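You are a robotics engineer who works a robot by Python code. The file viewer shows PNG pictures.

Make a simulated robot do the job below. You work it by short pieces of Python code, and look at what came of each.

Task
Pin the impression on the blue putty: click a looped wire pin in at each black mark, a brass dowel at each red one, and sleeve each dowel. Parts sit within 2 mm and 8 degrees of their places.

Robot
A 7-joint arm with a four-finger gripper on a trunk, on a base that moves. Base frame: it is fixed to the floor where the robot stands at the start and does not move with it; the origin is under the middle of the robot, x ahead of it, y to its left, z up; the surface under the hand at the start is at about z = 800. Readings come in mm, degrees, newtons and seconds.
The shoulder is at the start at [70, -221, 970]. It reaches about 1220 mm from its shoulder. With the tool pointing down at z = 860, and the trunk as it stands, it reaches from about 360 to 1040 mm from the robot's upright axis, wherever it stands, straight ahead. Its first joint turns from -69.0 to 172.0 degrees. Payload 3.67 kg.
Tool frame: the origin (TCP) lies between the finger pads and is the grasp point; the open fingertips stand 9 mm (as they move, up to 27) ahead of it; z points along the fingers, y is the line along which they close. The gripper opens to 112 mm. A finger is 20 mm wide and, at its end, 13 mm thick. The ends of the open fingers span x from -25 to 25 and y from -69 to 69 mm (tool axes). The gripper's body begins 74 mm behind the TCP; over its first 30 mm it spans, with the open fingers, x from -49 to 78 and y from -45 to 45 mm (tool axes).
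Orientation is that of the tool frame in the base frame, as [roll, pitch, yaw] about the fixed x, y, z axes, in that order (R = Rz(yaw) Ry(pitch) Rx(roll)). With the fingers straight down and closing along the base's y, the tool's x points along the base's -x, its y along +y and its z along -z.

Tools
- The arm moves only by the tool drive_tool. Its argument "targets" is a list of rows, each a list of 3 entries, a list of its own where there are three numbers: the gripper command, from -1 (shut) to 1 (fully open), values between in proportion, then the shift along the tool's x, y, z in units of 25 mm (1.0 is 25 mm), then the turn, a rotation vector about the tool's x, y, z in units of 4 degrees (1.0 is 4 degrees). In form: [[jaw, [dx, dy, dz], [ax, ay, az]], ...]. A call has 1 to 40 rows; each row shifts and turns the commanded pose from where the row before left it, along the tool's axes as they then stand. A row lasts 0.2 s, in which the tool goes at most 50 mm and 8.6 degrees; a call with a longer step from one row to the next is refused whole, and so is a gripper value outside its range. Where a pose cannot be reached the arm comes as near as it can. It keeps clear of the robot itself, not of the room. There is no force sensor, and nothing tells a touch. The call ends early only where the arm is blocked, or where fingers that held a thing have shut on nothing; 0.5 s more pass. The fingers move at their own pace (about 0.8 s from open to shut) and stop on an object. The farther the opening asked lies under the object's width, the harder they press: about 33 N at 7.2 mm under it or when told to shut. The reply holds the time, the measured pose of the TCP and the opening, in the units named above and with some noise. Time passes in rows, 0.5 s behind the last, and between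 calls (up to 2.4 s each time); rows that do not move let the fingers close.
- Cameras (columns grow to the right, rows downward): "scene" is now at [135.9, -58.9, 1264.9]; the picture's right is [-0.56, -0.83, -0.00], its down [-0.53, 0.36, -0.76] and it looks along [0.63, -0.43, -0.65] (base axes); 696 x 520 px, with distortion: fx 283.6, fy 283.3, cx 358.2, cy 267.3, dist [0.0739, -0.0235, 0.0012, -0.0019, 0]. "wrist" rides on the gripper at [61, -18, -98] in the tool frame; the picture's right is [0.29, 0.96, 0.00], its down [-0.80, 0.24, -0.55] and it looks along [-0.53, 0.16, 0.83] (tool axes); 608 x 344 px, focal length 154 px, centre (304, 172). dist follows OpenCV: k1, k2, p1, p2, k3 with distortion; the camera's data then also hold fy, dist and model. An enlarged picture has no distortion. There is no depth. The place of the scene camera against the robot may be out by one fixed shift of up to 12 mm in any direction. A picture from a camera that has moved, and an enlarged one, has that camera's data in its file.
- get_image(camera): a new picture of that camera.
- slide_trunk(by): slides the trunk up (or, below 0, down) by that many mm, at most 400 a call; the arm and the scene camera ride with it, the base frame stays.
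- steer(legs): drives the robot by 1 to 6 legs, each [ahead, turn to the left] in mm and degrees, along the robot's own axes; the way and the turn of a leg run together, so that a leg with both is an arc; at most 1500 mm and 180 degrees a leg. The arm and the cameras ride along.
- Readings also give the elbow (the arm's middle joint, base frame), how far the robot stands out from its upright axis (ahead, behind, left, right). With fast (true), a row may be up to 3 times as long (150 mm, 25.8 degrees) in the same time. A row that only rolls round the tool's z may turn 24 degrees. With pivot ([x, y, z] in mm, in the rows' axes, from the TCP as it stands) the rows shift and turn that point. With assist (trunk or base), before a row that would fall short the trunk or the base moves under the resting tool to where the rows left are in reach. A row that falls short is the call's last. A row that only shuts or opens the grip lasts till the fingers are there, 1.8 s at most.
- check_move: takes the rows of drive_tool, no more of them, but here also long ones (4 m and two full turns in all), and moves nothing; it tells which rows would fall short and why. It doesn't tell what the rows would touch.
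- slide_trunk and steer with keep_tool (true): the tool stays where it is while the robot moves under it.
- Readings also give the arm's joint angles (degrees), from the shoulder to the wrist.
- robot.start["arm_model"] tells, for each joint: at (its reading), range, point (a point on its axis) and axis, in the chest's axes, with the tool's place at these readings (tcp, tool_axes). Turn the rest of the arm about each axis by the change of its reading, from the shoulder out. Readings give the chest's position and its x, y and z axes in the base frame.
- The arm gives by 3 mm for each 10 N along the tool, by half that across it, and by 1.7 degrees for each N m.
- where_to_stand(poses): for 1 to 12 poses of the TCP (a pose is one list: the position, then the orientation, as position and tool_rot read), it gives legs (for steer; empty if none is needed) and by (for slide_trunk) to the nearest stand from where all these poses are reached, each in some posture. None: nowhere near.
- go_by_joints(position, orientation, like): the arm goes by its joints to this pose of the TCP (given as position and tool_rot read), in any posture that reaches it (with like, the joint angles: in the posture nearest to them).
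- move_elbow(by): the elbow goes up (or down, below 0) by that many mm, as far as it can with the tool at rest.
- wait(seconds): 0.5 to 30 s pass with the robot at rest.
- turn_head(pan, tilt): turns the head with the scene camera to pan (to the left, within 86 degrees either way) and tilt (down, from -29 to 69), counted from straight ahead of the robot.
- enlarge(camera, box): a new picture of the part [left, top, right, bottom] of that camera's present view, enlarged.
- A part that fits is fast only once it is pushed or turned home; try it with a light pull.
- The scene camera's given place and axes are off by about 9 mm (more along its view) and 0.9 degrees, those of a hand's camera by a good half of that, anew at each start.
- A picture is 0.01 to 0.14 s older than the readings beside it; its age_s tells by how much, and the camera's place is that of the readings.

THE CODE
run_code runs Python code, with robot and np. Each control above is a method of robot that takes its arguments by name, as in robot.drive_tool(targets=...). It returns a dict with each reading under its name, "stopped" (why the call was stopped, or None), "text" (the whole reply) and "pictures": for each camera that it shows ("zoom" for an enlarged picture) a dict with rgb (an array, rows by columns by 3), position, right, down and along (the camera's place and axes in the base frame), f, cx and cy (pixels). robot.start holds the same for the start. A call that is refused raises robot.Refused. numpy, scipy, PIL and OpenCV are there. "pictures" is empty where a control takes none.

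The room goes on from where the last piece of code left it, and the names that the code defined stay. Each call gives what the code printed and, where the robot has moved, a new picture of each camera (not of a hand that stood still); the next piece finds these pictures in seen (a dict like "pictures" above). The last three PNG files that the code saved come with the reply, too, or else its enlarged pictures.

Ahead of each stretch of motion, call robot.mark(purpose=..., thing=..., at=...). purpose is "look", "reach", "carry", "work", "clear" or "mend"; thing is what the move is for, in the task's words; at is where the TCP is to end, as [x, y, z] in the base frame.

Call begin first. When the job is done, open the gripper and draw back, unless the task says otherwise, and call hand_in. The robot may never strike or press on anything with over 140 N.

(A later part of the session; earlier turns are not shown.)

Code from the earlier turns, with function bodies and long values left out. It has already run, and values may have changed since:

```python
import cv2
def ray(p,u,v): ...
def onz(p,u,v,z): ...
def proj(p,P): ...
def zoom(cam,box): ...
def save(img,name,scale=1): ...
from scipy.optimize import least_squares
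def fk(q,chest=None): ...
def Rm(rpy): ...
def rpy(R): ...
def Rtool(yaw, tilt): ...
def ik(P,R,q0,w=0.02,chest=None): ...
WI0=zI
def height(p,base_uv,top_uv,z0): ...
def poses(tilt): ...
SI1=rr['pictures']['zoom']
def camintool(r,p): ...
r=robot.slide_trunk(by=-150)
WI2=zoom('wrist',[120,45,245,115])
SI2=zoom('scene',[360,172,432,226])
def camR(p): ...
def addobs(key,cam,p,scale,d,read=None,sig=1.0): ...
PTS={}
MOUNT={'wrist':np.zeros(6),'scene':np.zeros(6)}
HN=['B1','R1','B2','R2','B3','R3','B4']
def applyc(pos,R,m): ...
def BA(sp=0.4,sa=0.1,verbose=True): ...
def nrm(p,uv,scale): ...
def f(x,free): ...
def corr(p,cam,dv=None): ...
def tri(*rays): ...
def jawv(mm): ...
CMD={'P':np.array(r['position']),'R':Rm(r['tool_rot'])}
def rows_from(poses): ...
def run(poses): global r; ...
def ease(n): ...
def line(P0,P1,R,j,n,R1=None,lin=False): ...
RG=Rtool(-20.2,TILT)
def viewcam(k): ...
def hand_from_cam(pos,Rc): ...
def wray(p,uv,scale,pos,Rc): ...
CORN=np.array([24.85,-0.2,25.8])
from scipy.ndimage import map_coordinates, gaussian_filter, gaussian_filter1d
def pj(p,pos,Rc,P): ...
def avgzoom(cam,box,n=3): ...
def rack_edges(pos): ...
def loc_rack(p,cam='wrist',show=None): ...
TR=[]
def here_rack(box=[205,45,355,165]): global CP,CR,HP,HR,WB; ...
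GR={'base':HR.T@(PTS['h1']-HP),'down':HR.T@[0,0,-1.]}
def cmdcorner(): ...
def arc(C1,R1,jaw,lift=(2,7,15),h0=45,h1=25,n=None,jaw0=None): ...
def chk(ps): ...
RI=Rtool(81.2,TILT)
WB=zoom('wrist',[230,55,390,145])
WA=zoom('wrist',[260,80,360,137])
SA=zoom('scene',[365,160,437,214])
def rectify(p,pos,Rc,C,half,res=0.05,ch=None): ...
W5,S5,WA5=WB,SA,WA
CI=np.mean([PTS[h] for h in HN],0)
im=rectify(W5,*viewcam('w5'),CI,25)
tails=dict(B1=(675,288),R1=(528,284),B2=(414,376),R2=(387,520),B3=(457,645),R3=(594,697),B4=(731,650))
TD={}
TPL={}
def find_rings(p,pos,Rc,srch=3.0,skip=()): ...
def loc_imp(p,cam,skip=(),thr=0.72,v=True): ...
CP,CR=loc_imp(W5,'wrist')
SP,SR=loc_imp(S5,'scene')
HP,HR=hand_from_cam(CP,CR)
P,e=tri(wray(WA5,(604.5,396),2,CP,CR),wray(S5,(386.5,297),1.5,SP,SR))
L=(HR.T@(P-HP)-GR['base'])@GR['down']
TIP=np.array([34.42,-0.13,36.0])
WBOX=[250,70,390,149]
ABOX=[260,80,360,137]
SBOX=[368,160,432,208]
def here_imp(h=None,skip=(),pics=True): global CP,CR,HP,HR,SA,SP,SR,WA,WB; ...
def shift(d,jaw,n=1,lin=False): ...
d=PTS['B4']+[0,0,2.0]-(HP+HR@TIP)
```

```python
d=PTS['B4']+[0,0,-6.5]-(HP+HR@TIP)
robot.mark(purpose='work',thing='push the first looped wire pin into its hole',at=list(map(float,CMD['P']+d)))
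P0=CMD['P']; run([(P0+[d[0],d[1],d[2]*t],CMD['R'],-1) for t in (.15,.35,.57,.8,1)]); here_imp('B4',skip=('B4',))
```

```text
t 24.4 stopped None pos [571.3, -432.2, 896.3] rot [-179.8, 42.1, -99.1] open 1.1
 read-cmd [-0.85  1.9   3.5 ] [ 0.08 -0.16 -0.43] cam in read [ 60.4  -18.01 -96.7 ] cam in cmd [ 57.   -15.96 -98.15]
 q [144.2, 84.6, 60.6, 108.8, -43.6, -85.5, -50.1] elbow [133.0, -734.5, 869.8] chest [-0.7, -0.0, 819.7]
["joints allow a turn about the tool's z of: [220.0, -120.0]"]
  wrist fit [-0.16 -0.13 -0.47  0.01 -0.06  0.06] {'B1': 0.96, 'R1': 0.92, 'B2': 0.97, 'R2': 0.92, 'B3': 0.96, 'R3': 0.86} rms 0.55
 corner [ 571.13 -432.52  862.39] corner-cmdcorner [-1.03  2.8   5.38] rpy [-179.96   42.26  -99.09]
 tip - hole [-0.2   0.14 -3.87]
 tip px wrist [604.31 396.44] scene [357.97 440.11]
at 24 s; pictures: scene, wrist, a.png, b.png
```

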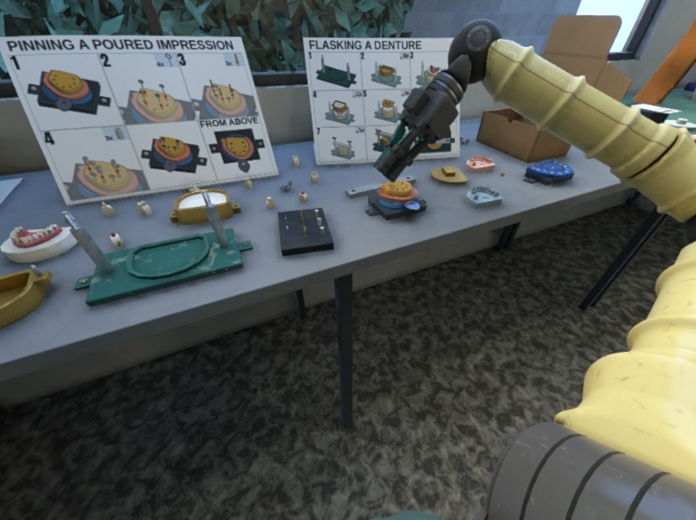

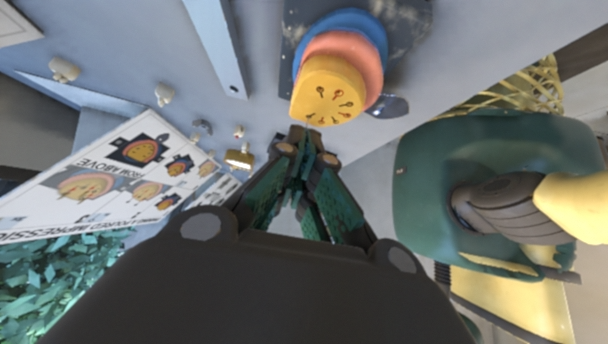

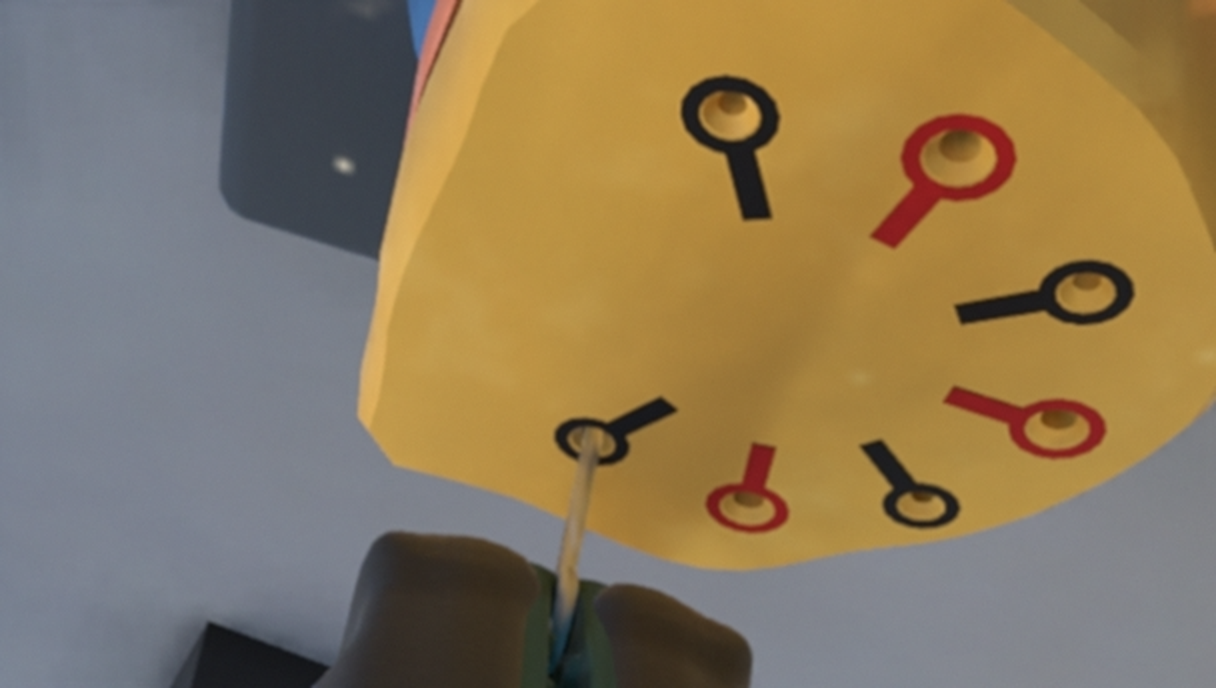

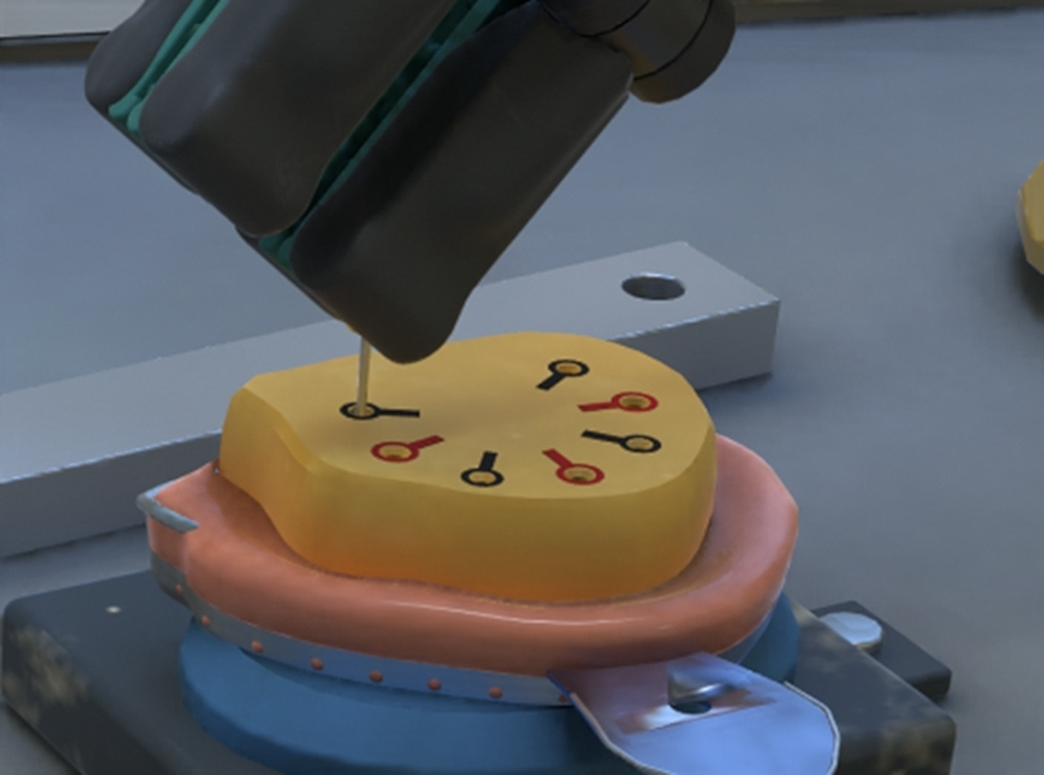

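```python
robot.mark(purpose='work',thing='click the first looped wire pin home',at=list(map(float,CMD['P']+[0,0,-3.5])))
shift([0.1,0,-3.5],-1,3,lin=True); here_imp('B4',skip=('B4',))
```

```text
t 25.2 stopped None pos [569.0, -432.9, 891.4] rot [-179.7, 42.2, -98.9] open 1.1
 read-cmd [-3.25  1.2   2.1 ] [ 0.16 -0.25 -0.3 ] cam in read [ 57.41 -19.03 -96.37] cam in cmd [ 55.86 -14.94 -97.39]
 q [144.1, 85.0, 60.5, 109.1, -43.8, -85.2, -50.4] elbow [129.2, -734.8, 873.7] chest [-0.6, 0.2, 819.7]
["joints allow a turn about the tool's z of: [220.0, -120.0]"]
  wrist fit [-0.23 -1.38 -1.83  0.06 -0.08  0.02] {'B1': 0.96, 'R1': 0.93, 'B2': 0.96, 'R2': 0.88, 'B3': 0.95, 'R3': 0.88} rms 0.41
 corner [ 570.84 -432.57  858.4 ] corner-cmdcorner [-1.43  2.75  4.9 ] rpy [-179.71   42.36  -98.84]
 tip - hole [-0.45  0.1  -7.86]
 tip px wrist [604.31 396.44] scene [359.56 469.62]
at 25 s; pictures: scene, wrist, a.png, b.png
```

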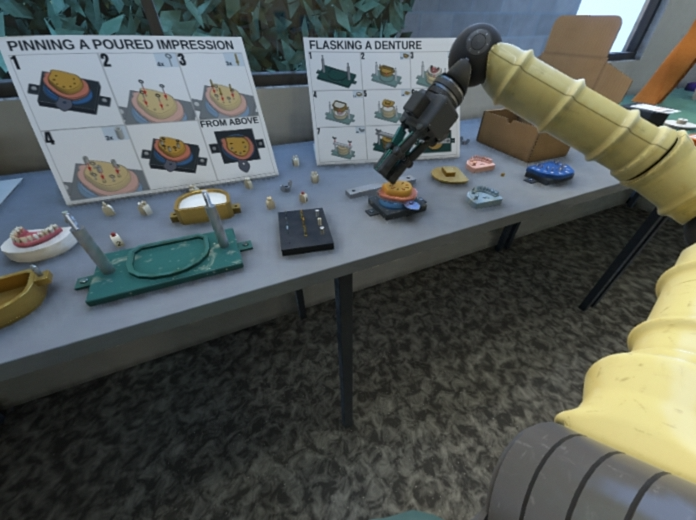

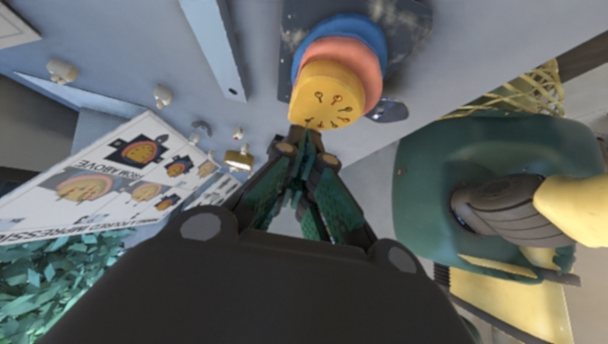

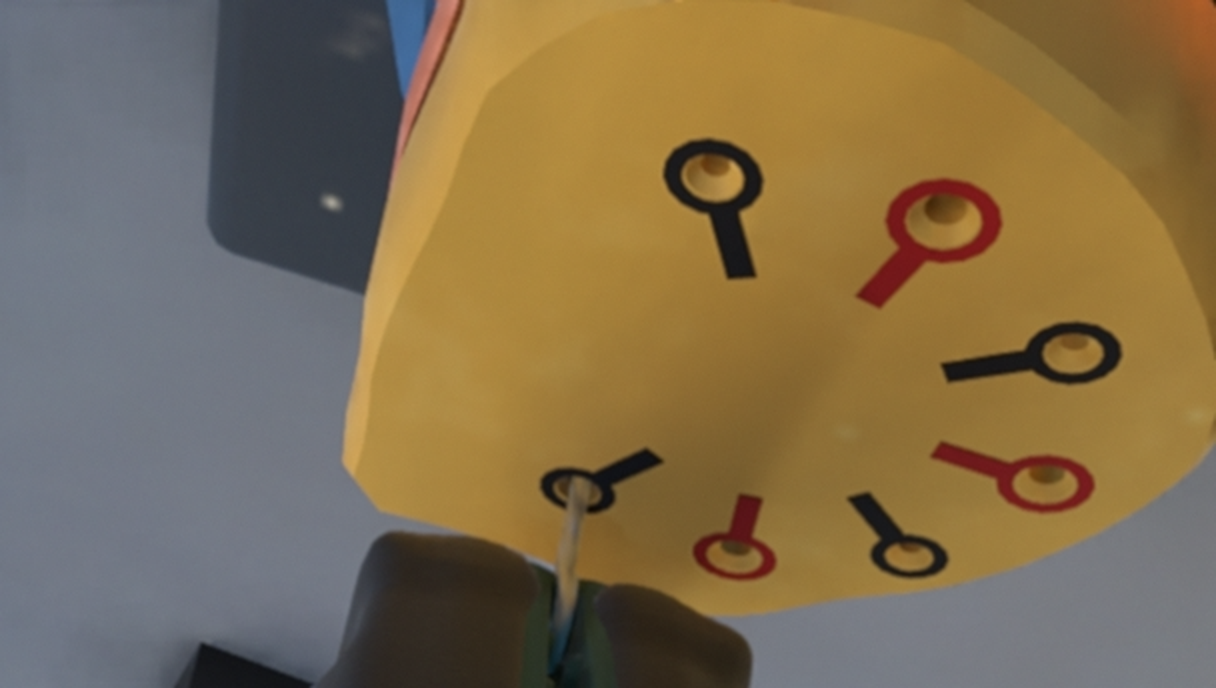

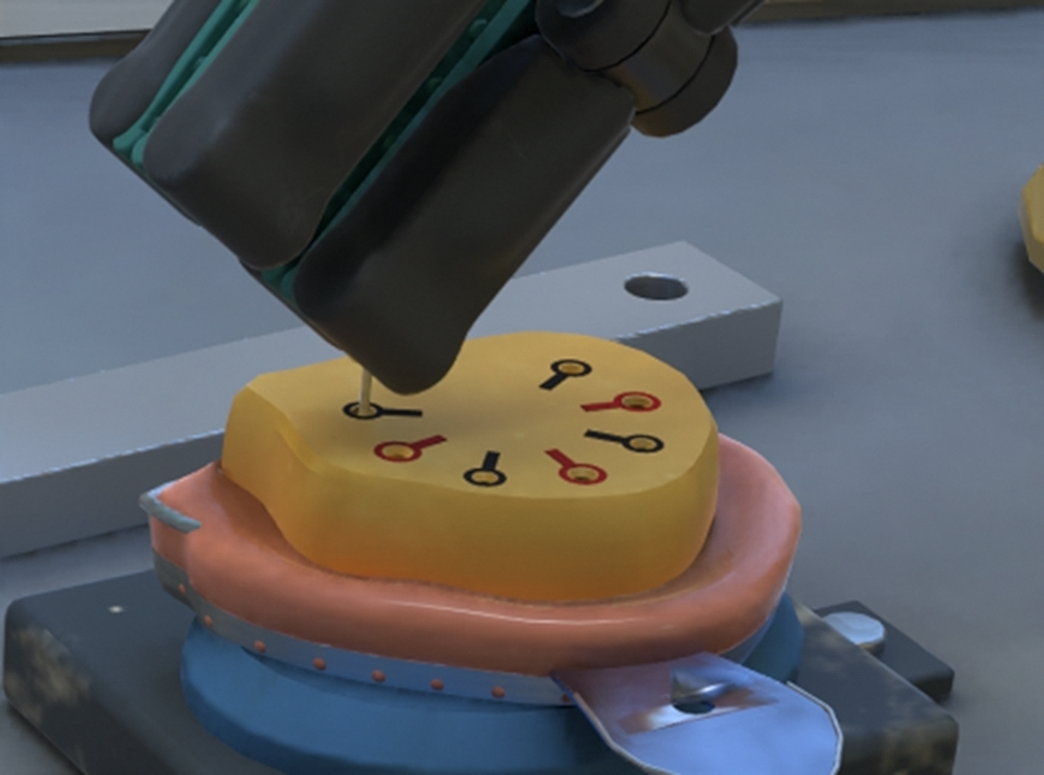

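```python
shift([0.5,0,-2.0],-1,2,lin=True); here_imp('B4',skip=('B4',))
```

```text
t 25.7 stopped None pos [569.2, -432.9, 891.2] rot [-179.6, 42.1, -98.9] open 1.1
 read-cmd [-3.55  1.2   3.9 ] [ 0.05 -0.31 -0.37] cam in read [ 57.44 -19.18 -96.24] cam in cmd [ 54.55 -14.63 -98.76]
 q [144.1, 84.9, 60.4, 109.1, -43.8, -85.2, -50.5] elbow [129.2, -734.8, 873.7] chest [-0.9, 0.3, 819.7]
["joints allow a turn about the tool's z of: [220.0, -120.0]"]
  wrist fit [-0.21 -1.4  -1.76  0.03 -0.05  0.02] {'B1': 0.95, 'R1': 0.92, 'B2': 0.96, 'R2': 0.9, 'B3': 0.96, 'R3': 0.89} rms 0.12
 corner [ 570.91 -432.47  858.16] corner-cmdcorner [-1.86  2.84  6.65] rpy [-179.75   42.3   -98.83]
 tip - hole [-0.39  0.19 -8.1 ]
 tip px wrist [604.31 396.44] scene [356.44 472.49]
at 26 s; pictures: scene, wrist, a.png, b.png
```

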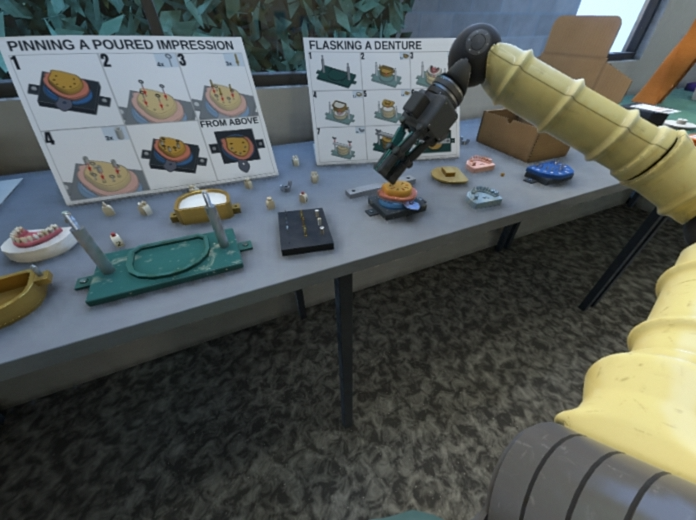

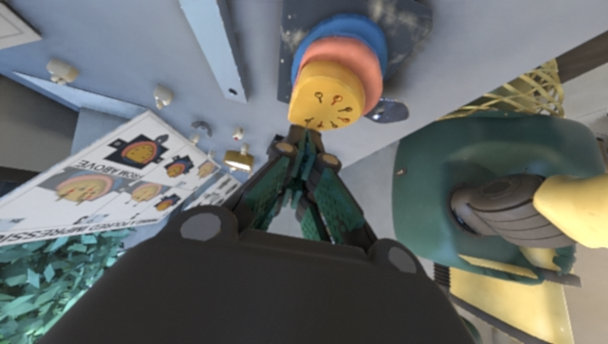

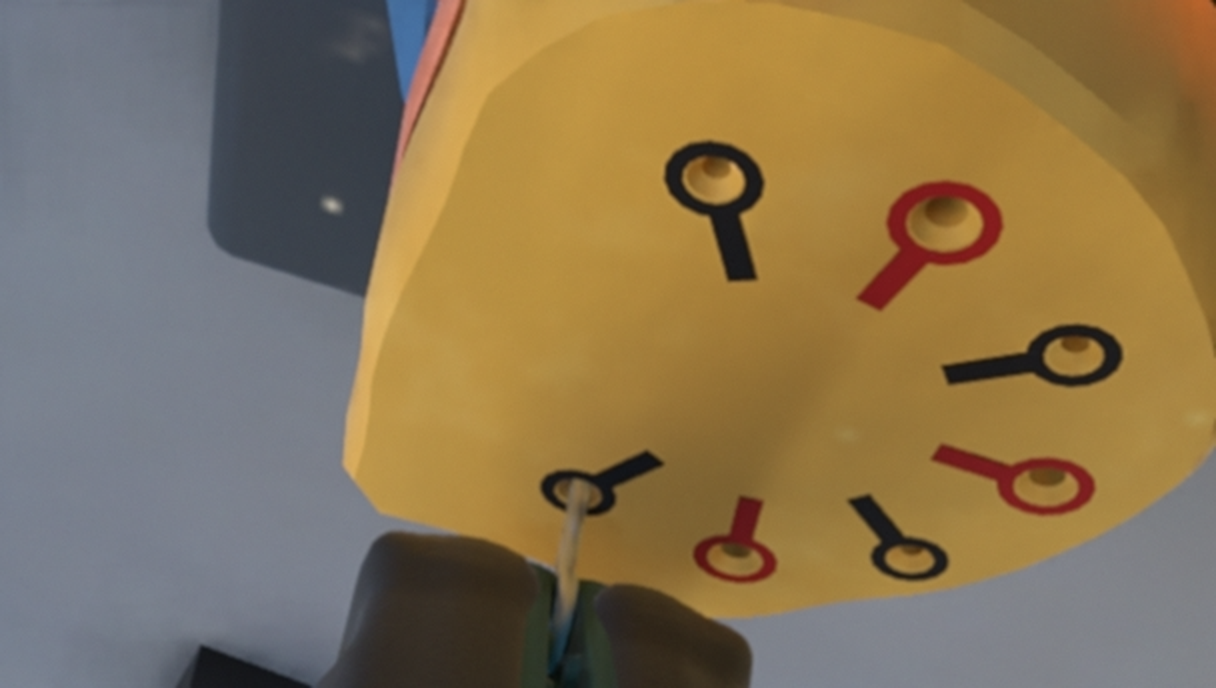

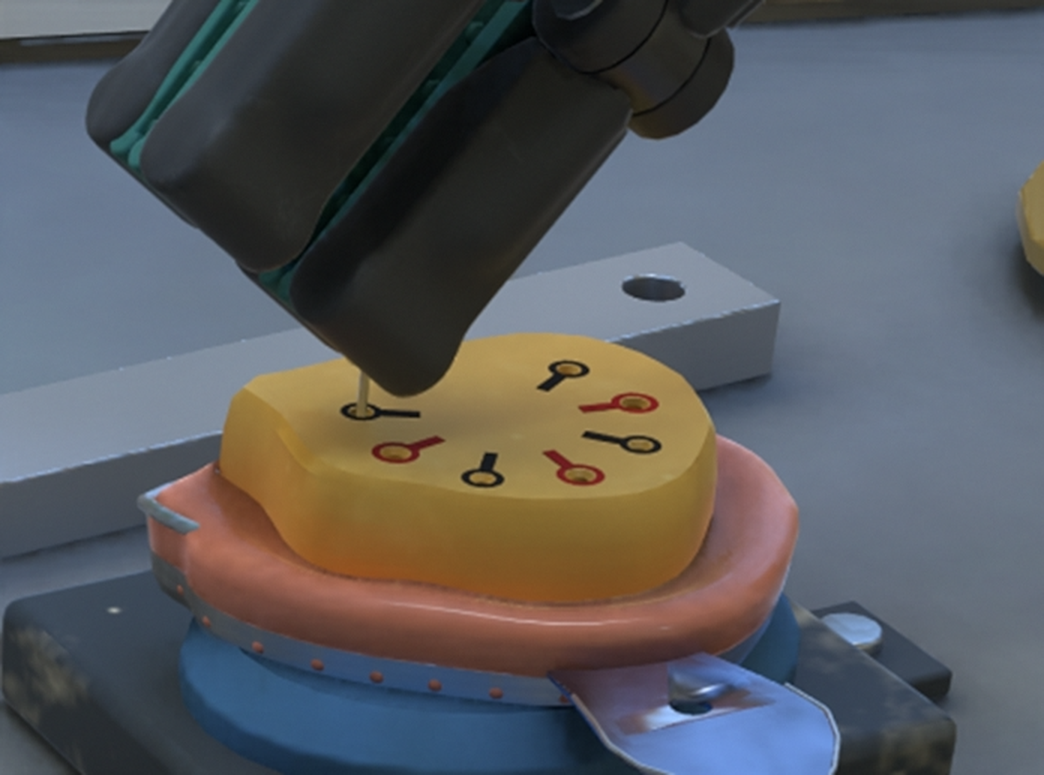

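```python
robot.mark(purpose='work',thing='light pull on the first looped wire pin',at=list(map(float,CMD['P']+[0,0,5.2])))
shift([-0.3,0,5.2],-1,3); here_imp('B4',skip=('B4',))
```

```text
t 26.5 stopped None pos [569.5, -433.0, 891.4] rot [179.9, 42.3, -99.3] open 1.1
 read-cmd [-2.95  1.1  -1.1 ] [ 0.31  0.03 -0.43] cam in read [ 59.17 -20.67 -96.47] cam in cmd [ 60.08 -16.8  -94.99]
 q [144.2, 84.8, 60.4, 109.0, -43.7, -85.3, -50.2] elbow [129.2, -736.3, 870.9] chest [-0.4, -0.2, 819.4]
["joints allow a turn about the tool's z of: [220.0, -120.0]"]
  wrist fit [ 0.68  0.48 -0.45 -0.01 -0.03  0.03] {'B1': 0.96, 'R1': 0.93, 'B2': 0.96, 'R2': 0.91, 'B3': 0.95, 'R3': 0.86} rms 0.15
 corner [ 571.12 -432.54  858.35] corner-cmdcorner [-1.34  2.77  1.65] rpy [179.88  42.37 -99.17]
 tip - hole [-0.24  0.15 -7.91]
 tip px wrist [604.31 396.44] scene [356.74 466.02]
at 27 s; pictures: scene, wrist, a.png, b.png
```

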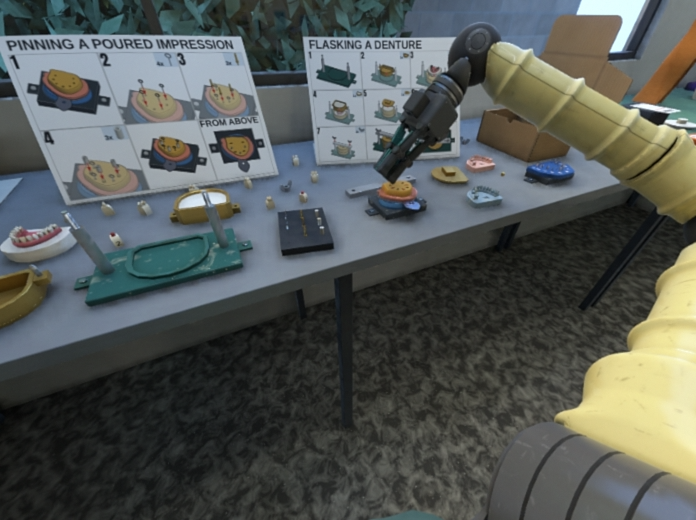

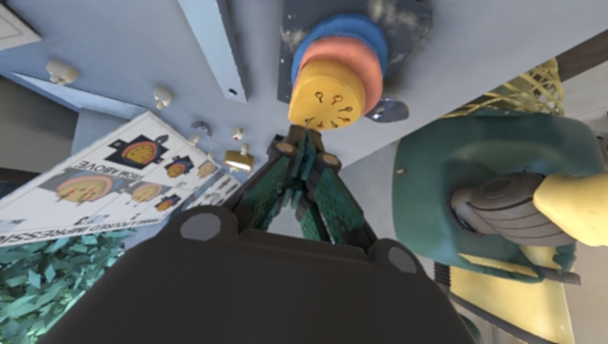

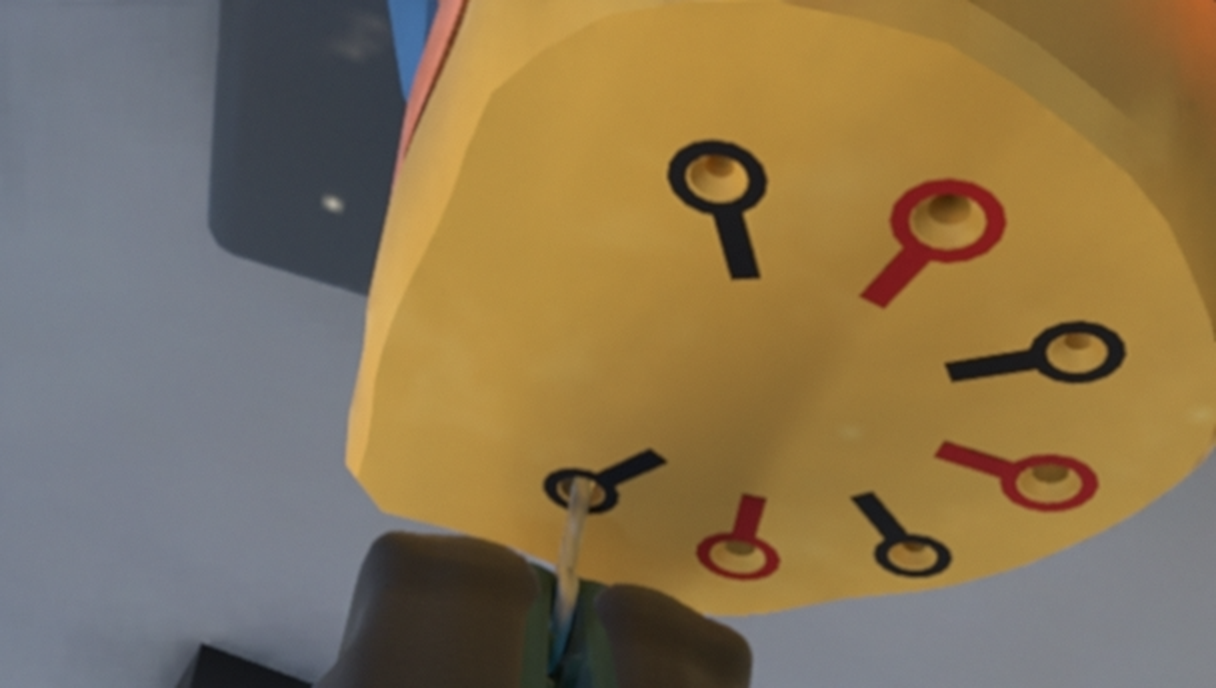

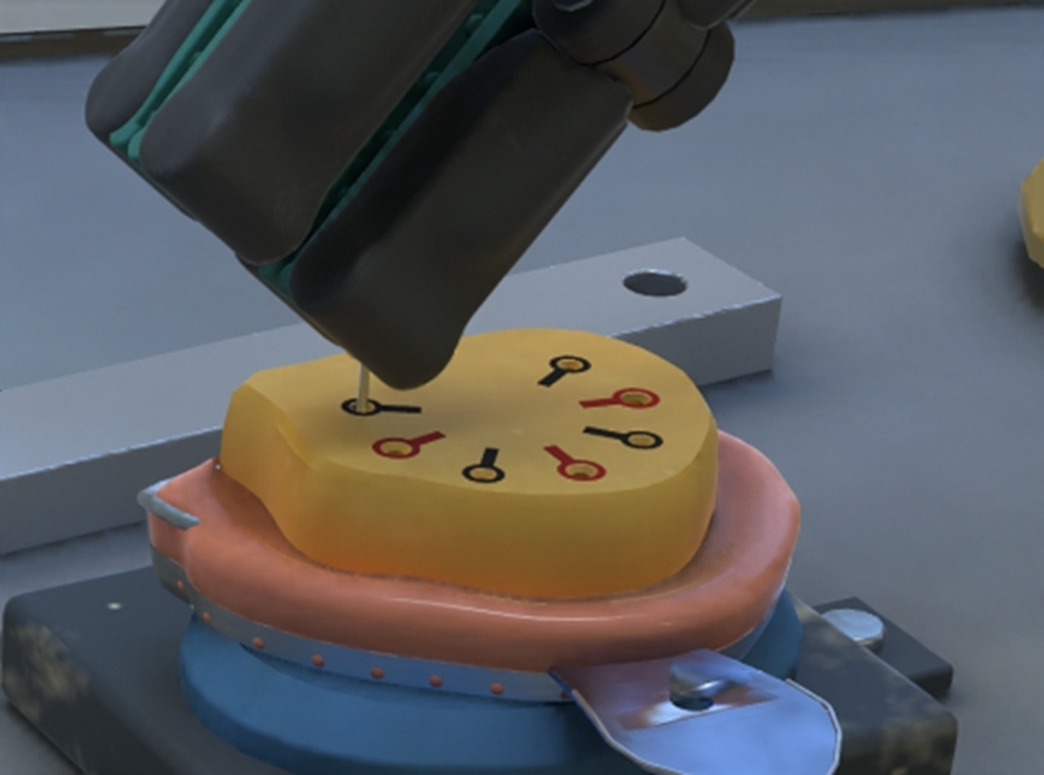

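```python
OFF_I=np.array([-0.8,2.7,2.6]); OFF_R=np.array([0.5,1.5,2.0])
ZR=PTS['c1'][2]
def loopgrip(i): return np.r_[(PTS['h%d'%i][:2]*.7+PTS['l%d'%i][:2]*.3),ZR+6.8]
robot.mark(purpose='clear',thing='first looped wire pin',at=list(map(float,CMD['P'])))
run([(CMD['P'],CMD['R'],jawv(13))])
ps=arc(loopgrip(2)+[0,0,6]-OFF_R,RG,jawv(13),lift=(3,12),h0=15,h1=15); chk(ps)
print([ (p[0]+p[1]@CORN).round(0).tolist() for p in ps[-8:]])
robot.mark(purpose='reach',thing='second looped wire pin',at=list(map(float,ps[-1][0])))
run(ps); RBOX=[190,20,370,160]; here_rack(RBOX); print(HP+HR@CORN-loopgrip(2))
WA=zoom('wrist',[260,95,360,152]); SA=zoom('scene',SBOX); save(WB,'a.png',2); save(SA,'b.png',1.5)
```

```text
t 27.1 stopped None pos [569.5, -433.8, 893.2] rot [179.9, 42.3, -99.3] open 12.9
 read-cmd [-2.95  0.3   0.7 ] [ 0.31  0.03 -0.43] cam in read [ 58.55 -18.55 -96.3 ] cam in cmd [ 58.82 -14.81 -96.69]
 q [144.2, 84.8, 60.5, 109.0, -43.6, -85.4, -50.2] elbow [130.7, -737.2, 870.8] chest [-0.5, -0.1, 819.6]
["joints allow a turn about the tool's z of: [220.0, -120.0]"]
20 max 20.660106665618027 6.541935483870987 every row is in reach
[[575.0, -271.0, 868.0], [575.0, -253.0, 864.0], [576.0, -237.0, 859.0], [576.0, -223.0, 852.0], [576.0, -212.0, 845.0], [576.0, -206.0, 837.0], [576.0, -204.0, 830.0], [576.0, -203.0, 827.0]]
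t 31.4 stopped None pos [576.9, -202.2, 864.7] rot [179.9, 41.9, 159.8] open 12.9
 read-cmd [-0.33  1.38  1.71] [0.1  0.07 0.07] cam in read [ 62.24 -16.51 -98.73] cam in cmd [  61.51  -15.5  -100.61]
 q [147.4, 49.5, 59.2, 138.0, -96.3, -83.5, 102.0] elbow [283.8, -594.8, 1115.4] chest [0.6, 0.4, 822.3]
["joints allow a turn about the tool's z of: [70.0, -270.0]"]
 rack fit [ 0.61  0.19 -0.22  0.03 -0.02 -0.08] inl 234 / 243 med 0.09
 corner [ 574.85 -199.52  831.26] corner-cmdcorner [-1.18  3.84  4.08] rpy [-179.88   42.16  159.83]
[-1.68  2.34  8.08]
at 31 s; pictures: scene, wrist, a.png, b.png
```

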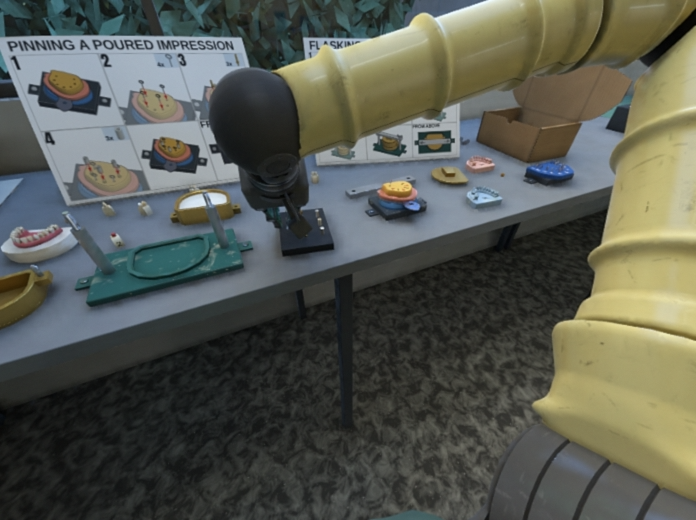

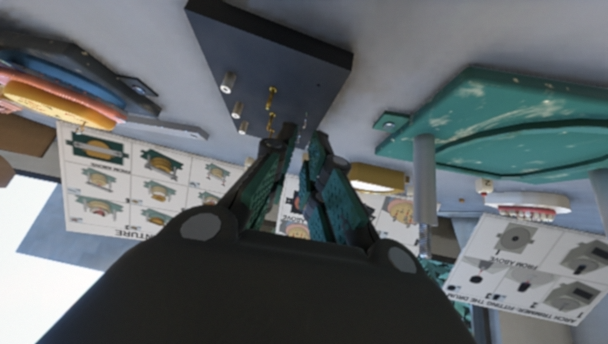

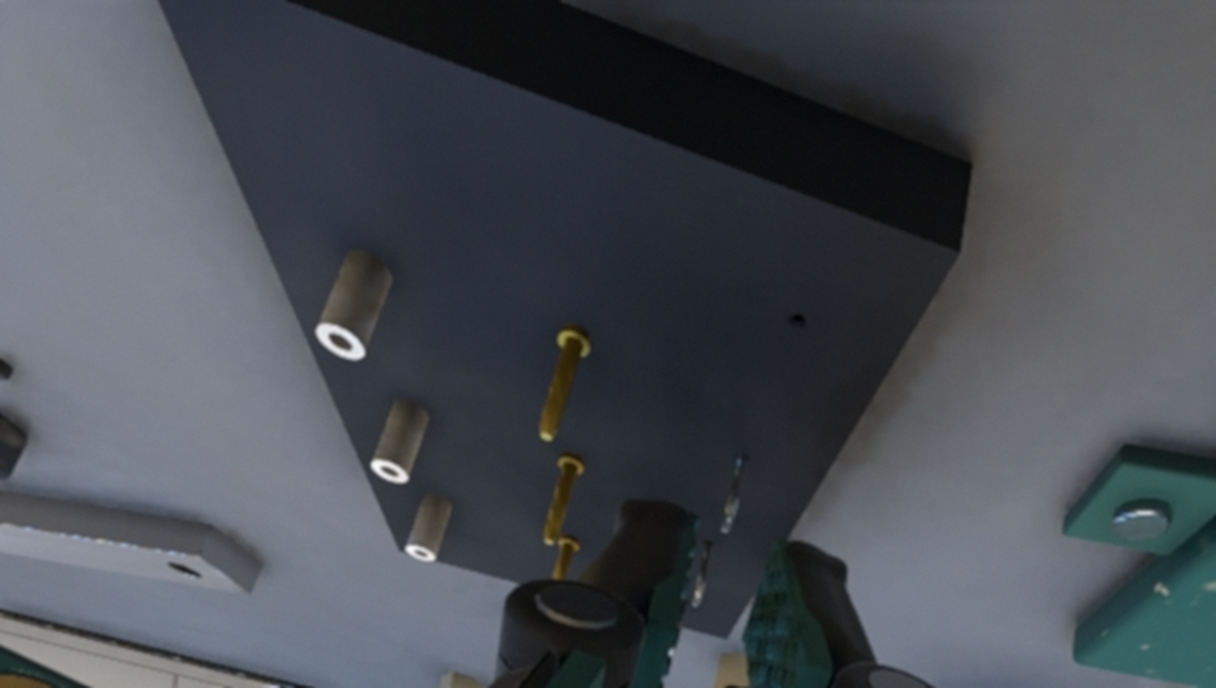

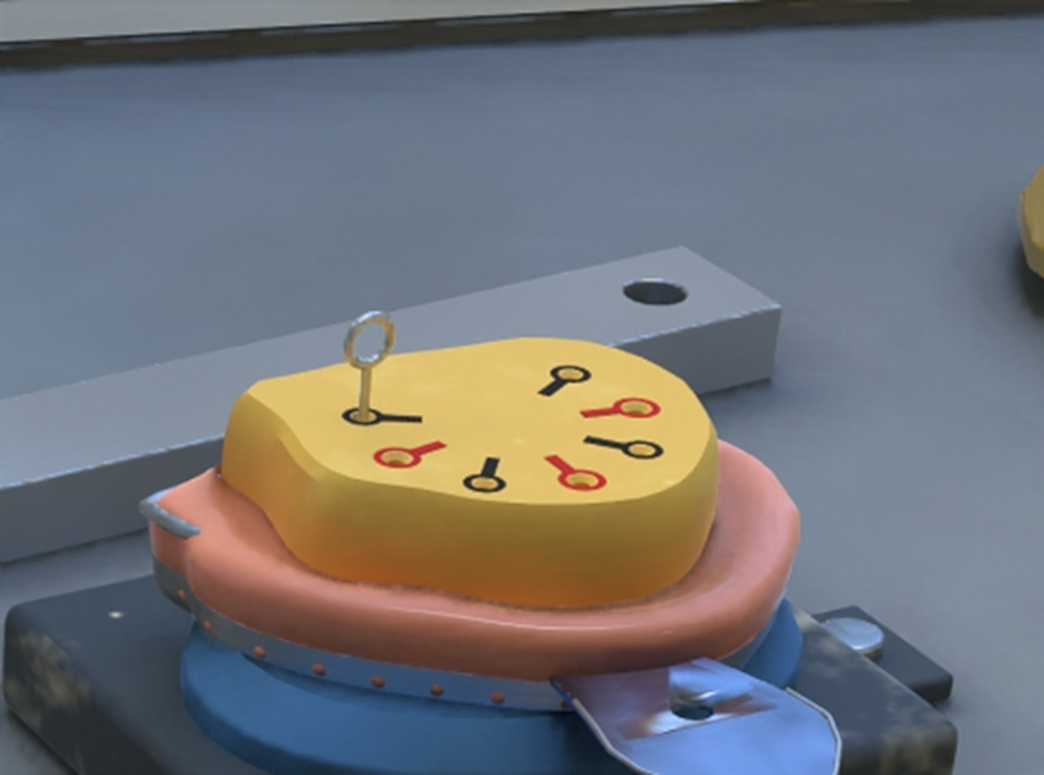

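```python
def above(p,cam,h,uv,scale):
    s=least_squares(lambda z:pj(p,*cam,PTS[h]+[0,0,z[0]])[0]*scale+(scale-1)/2-np.array(uv),[10.]); return round(s.x[0],2),s.fun
SP,SR=loc_imp(SA,'scene'); print(above(SA,(SP,SR),'B4',(370,339),1.5))
def settle_on(G,jaw,box,tol=0.55):
    shift(G-(HP+HR@CORN),jaw,3); here_rack(box); e=G-(HP+HR@CORN); lat=e@HR[:,1]; print(' err',e,'lat',round(lat,2))
    if abs(lat)>tol or np.linalg.norm(e)>1.3:
        shift(e,jaw,1); here_rack(box); e=G-(HP+HR@CORN); lat=e@HR[:,1]; print(' err',e,'lat',round(lat,2))
    return abs(lat)<=0.7 and np.linalg.norm(e)<1.5
robot.mark(purpose='reach',thing='second looped wire pin',at=list(map(float,CMD['P']+loopgrip(2)-(HP+HR@CORN))))
if settle_on(loopgrip(2),jawv(13),RBOX):
    run([(CMD['P'],CMD['R'],-1)]); here_rack(RBOX)
    GR={'base':HR.T@(PTS['h2']-HP),'down':HR.T@[0,0,-1.]}; print(GR)
WA=zoom('wrist',[260,95,360,152]); save(WA,'a.png',2)
```

```text
scene fit [-0.01 -0.28  0.01 -0.    0.01  0.01] {'B1': 0.96, 'R1': 0.89, 'B2': 0.96, 'R2': 0.9, 'B3': 0.96, 'R3': 0.89, 'B4': 0.87} rms 0.12
(np.float64(10.37), array([-0.44, -0.04]))
t 32.3 stopped None pos [577.3, -202.9, 855.1] rot [180.0, 41.9, 159.8] open 12.9
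 read-cmd [-1.6   3.02  0.19] [0.03 0.09 0.  ] cam in read [ 59.33 -17.87 -98.1 ] cam in cmd [  60.92  -15.59 -100.05]
 q [146.4, 50.0, 59.1, 138.3, -97.5, -83.6, 102.2] elbow [285.4, -601.3, 1108.6] chest [0.6, 0.3, 822.0]
["joints allow a turn about the tool's z of: [70.0, -270.0]"]
 rack fit [ 0.34 -0.47 -0.54 -0.05 -0.14 -0.12] inl 229 / 238 med 0.1
 corner [ 576.67 -202.47  822.59] corner-cmdcorner [-1.03  3.22  3.48] rpy [-179.86   42.11  159.87]
 err [-0.14  0.62  0.59] lat 0.53
t 32.9 stopped None pos [577.8, -203.5, 855.7] rot [179.8, 41.9, 159.7] open 1.2
 read-cmd [-1.1   2.42  0.79] [0.17 0.04 0.03] cam in read [ 60.87 -16.78 -98.2 ] cam in cmd [  61.58  -15.04 -100.11]
 q [146.4, 50.0, 59.2, 138.4, -97.5, -83.6, 102.4] elbow [285.4, -601.3, 1108.6] chest [0.5, 0.2, 822.0]
["joints allow a turn about the tool's z of: [70.0, -270.0]"]
 rack fit [ 0.08 -0.2  -0.81 -0.   -0.15 -0.04] inl 216 / 233 med 0.09
 corner [ 576.13 -202.    822.54] corner-cmdcorner [-1.58  3.69  3.43] rpy [-179.93   42.09  159.75]
{'base': array([28.72,  0.08, 30.56]), 'down': array([0.67, 0.  , 0.74])}
at 33 s; pictures: scene, wrist, a.png
```

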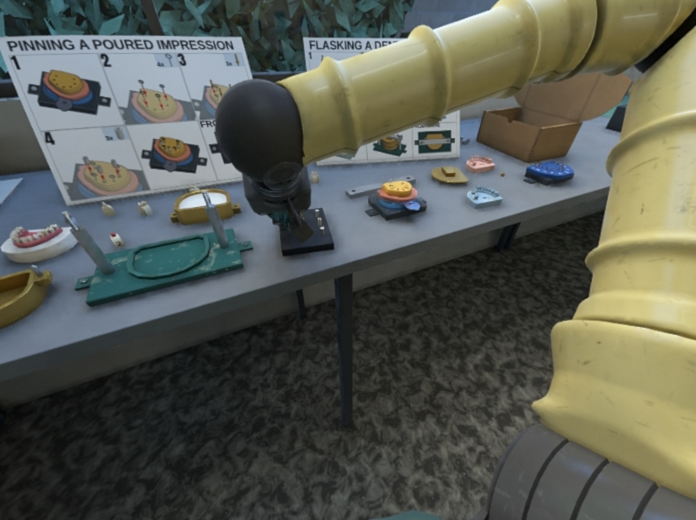

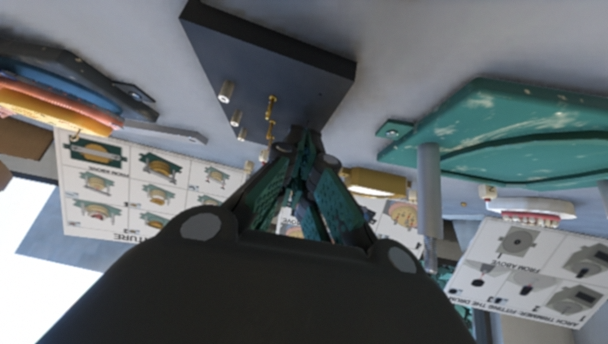

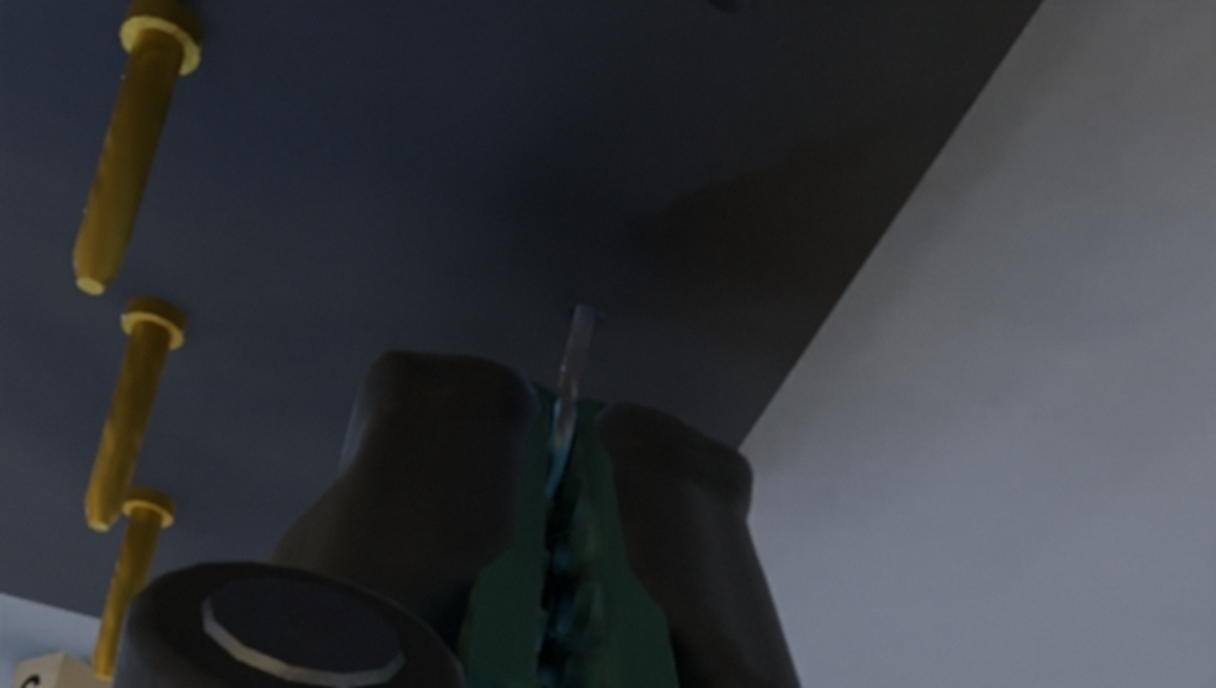

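```python
OFF_I=np.array([-1.2,2.7,2.6]); OFF_R=np.array([-1.1,3.3,3.5])
def carry(h,R1,what,zh=5.0,lift=(2,8,18),dz=0,off=None,h0=15,h1=22):
    off=OFF_I if off is None else off
    C1=PTS[h]+[0,0,zh+dz]+R1@(CORN-TIP)-off
    ps=arc(C1,R1,-1,lift=lift,h0=h0,h1=h1); chk(ps)
    robot.mark(purpose='carry',thing=what,at=list(map(float,ps[-1][0])))
    run(ps)
TIP=GR['base']+6.9*GR['down']
carry('B3',RI,'second looped wire pin to a black mark'); here_imp('B3')
```

```text
21 max 20.6952919378424 6.541935483870977 every row is in reach
t 37.4 stopped None pos [547.2, -433.7, 904.2] rot [179.6, 42.3, -99.4] open 1.2
 read-cmd [-2.14  1.39  0.7 ] [ 0.34  0.25 -0.33] cam in read [ 61.01 -19.54 -96.35] cam in cmd [ 60.42 -16.74 -95.84]
 q [147.2, 86.7, 60.2, 110.6, -43.3, -87.4, -48.1] elbow [120.2, -739.0, 860.9] chest [0.6, -0.0, 822.2]
["joints allow a turn about the tool's z of: [220.0, -120.0]"]
  wrist fit [-0.21  0.6  -0.56 -0.07  0.03 -0.01] {'B1': 0.94, 'R1': 0.91, 'B2': 0.95, 'R2': 0.93, 'B3': 0.96, 'R3': 0.89, 'B4': 0.91} rms 0.28
 corner [ 548.34 -434.19  870.35] corner-cmdcorner [-1.01  2.12  2.65] rpy [179.53  42.48 -99.38]
 tip - hole [ 0.13 -0.46  5.05]
 tip px wrist [602.76 413.78] scene [488.41 441.16]
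at 37 s; pictures: scene, wrist, a.png, b.png
```

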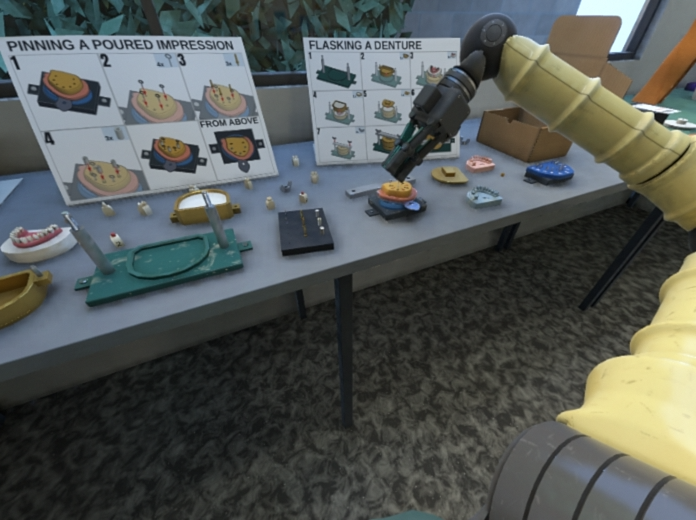

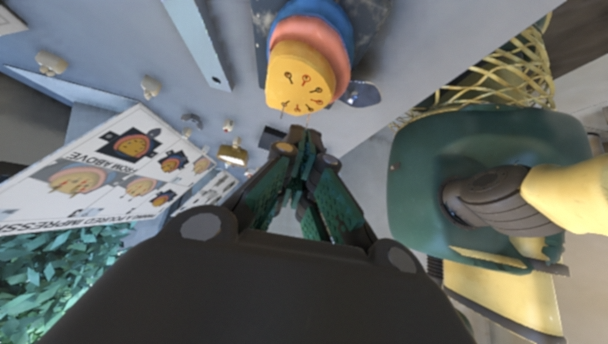

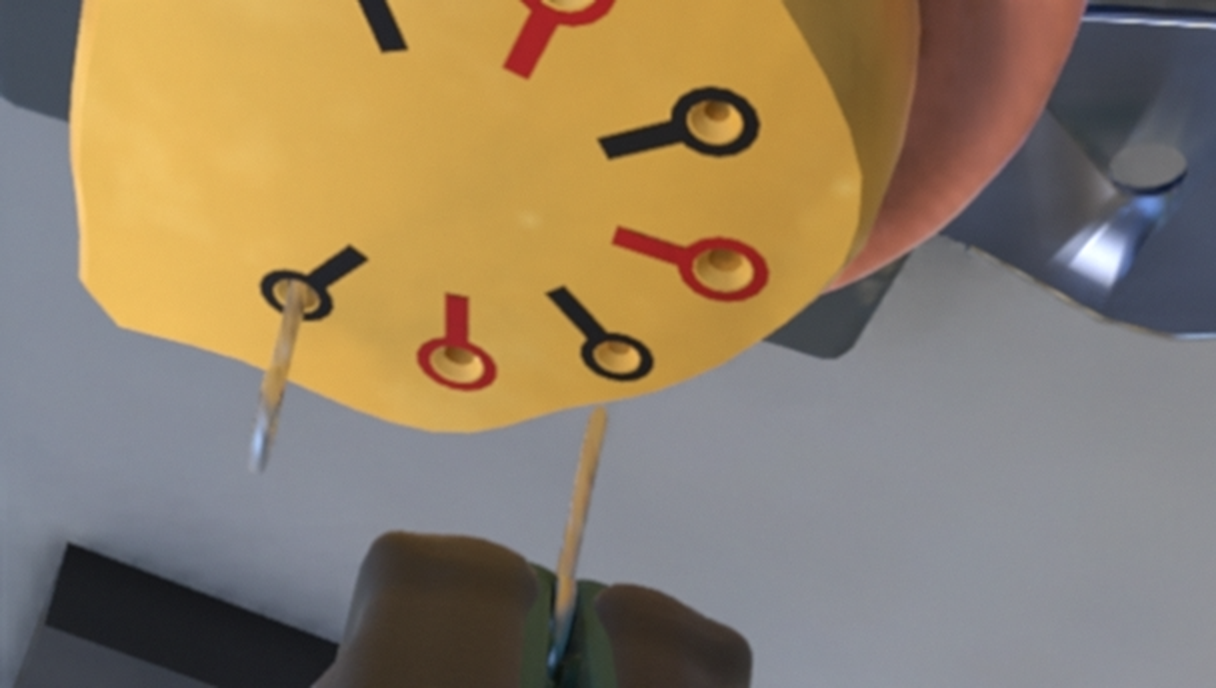

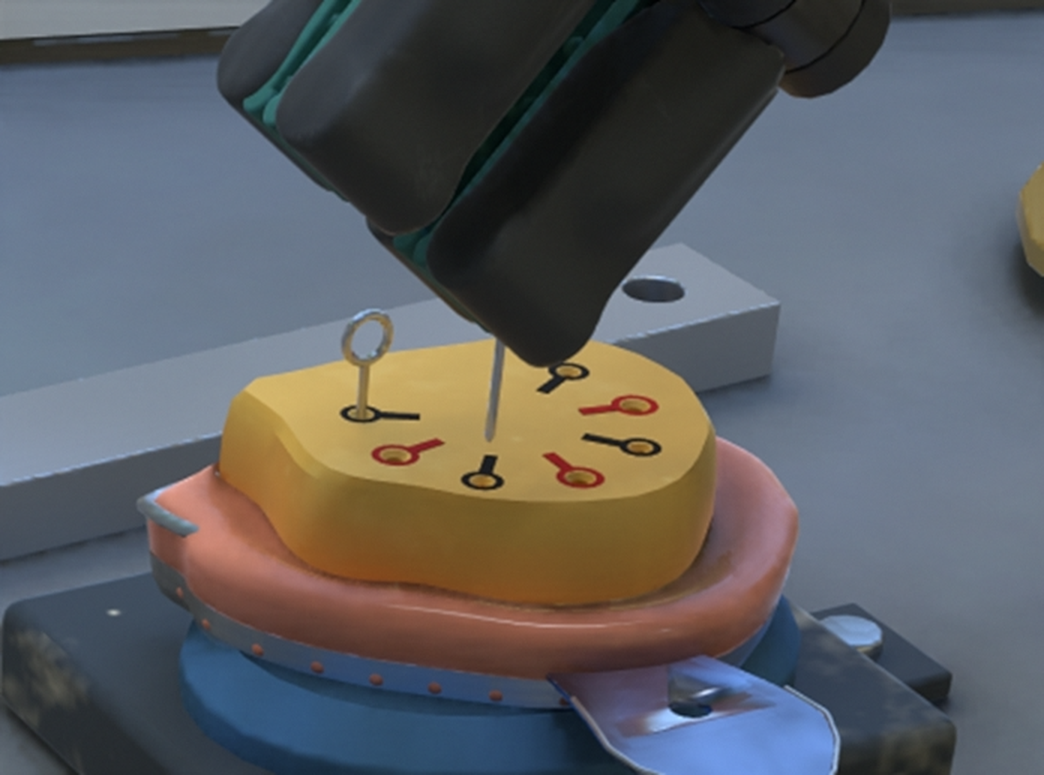

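```python
def settip(h,uw,us):
    global TIP
    P,e=tri(wray(WA,uw,2,CP,CR),wray(SA,us,1.5,SP,SR)); new=HR.T@(P-HP); print('tip',new,'was',TIP,'gap',np.round(e,2),'rel',P-PTS[h]); TIP=new
def press(h,depth,over,what,skip=(),step=1.8,zref=0):
    global OFF0
    OFF0=HP+HR@CORN-cmdcorner()
    rel=HP+HR@TIP-PTS[h]-[0,0,zref]; tot=rel[2]+depth+over; n=int(np.ceil(tot/step)); P0=CMD['P']; ps=[]
    for i in range(1,n+1):
        z=tot*i/n; a=min(1,z/max(rel[2]-1.5,step*.9))
        ps.append((P0+[-rel[0]*a,-rel[1]*a,-z],CMD['R'],-1))
    robot.mark(purpose='work',thing=what,at=list(map(float,ps[-1][0])))
    run(ps); here_imp(h,skip=(h,)+tuple(skip)); lag=HP+HR@CORN-cmdcorner()-OFF0; print(' lag',lag); return lag
def pull(h,lag,what,amt=1.2,skip=()):
    d=np.array([0,0,lag[2]+amt])
    robot.mark(purpose='work',thing=what,at=list(map(float,CMD['P']+d)))
    shift(d,-1,3); here_imp(h,skip=(h,)+tuple(skip)); print(' lag',HP+HR@CORN-cmdcorner()-OFF0)
settip('B3',(600.5,409.5),(489.5,441))
lag=press('B3',8,4,'click the second looped wire pin home')
if (HP+HR@TIP-PTS['B3'])[2]<-7.6: pull('B3',lag,'light pull on the second looped wire pin')
```

```text
tip [33.62 -0.14 35.56] was [33.34  0.09 35.68] gap [0.03 0.03] rel [ 0.32 -0.78  4.95]
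t 39.7 stopped None pos [547.2, -433.4, 890.7] rot [-179.9, 41.9, -99.2] open 1.2
 read-cmd [-1.82  0.91  4.15] [-0.11 -0.06 -0.47] cam in read [ 60.09 -17.51 -97.01] cam in cmd [ 56.77 -14.63 -99.89]
 q [146.8, 87.4, 59.6, 111.7, -44.5, -86.7, -48.5] elbow [116.1, -739.4, 855.7] chest [0.3, 0.2, 822.2]
["joints allow a turn about the tool's z of: [220.0, -120.0]"]
  wrist fit [-1.55  0.26 -0.03 -0.06 -0.07  0.03] {'B1': 0.96, 'R1': 0.91, 'B2': 0.96, 'R2': 0.93, 'R3': 0.81, 'B4': 0.89} rms 0.29
 corner [ 547.73 -433.24  857.54] corner-cmdcorner [-1.31  2.29  6.78] rpy [179.99  41.96 -99.12]
 tip - hole [-0.24  0.05 -7.86]
 tip px wrist [600.89 409.23] scene [476.52 541.55]
 lag [-0.3   0.18  4.14]
t 40.6 stopped None pos [547.8, -432.3, 889.7] rot [179.5, 41.8, -99.5] open 1.2
 read-cmd [-1.22  2.01 -2.19] [-0.14  0.4  -0.37] cam in read [ 59.51 -19.11 -98.05] cam in cmd [ 59.47 -17.11 -95.41]
 q [146.8, 87.1, 59.6, 111.5, -44.2, -86.9, -48.3] elbow [117.2, -739.2, 856.2] chest [-0.4, -0.8, 821.0]
["joints allow a turn about the tool's z of: [220.0, -120.0]"]
  wrist fit [ 0.23  0.3  -0.62 -0.04 -0.03 -0.04] {'B1': 0.94, 'R1': 0.89, 'B2': 0.97, 'R2': 0.95, 'R3': 0.86, 'B4': 0.9} rms 0.82
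 corner [ 548.05 -433.18  857.79] corner-cmdcorner [-0.99  2.35  1.71] rpy [179.47  42.   -99.42]
 tip - hole [-0.01  0.12 -7.61]
 tip px wrist [600.89 409.23] scene [474.09 535.47]
 lag [ 0.02  0.23 -0.94]
at 41 s; pictures: scene, wrist, a.png, b.png
```

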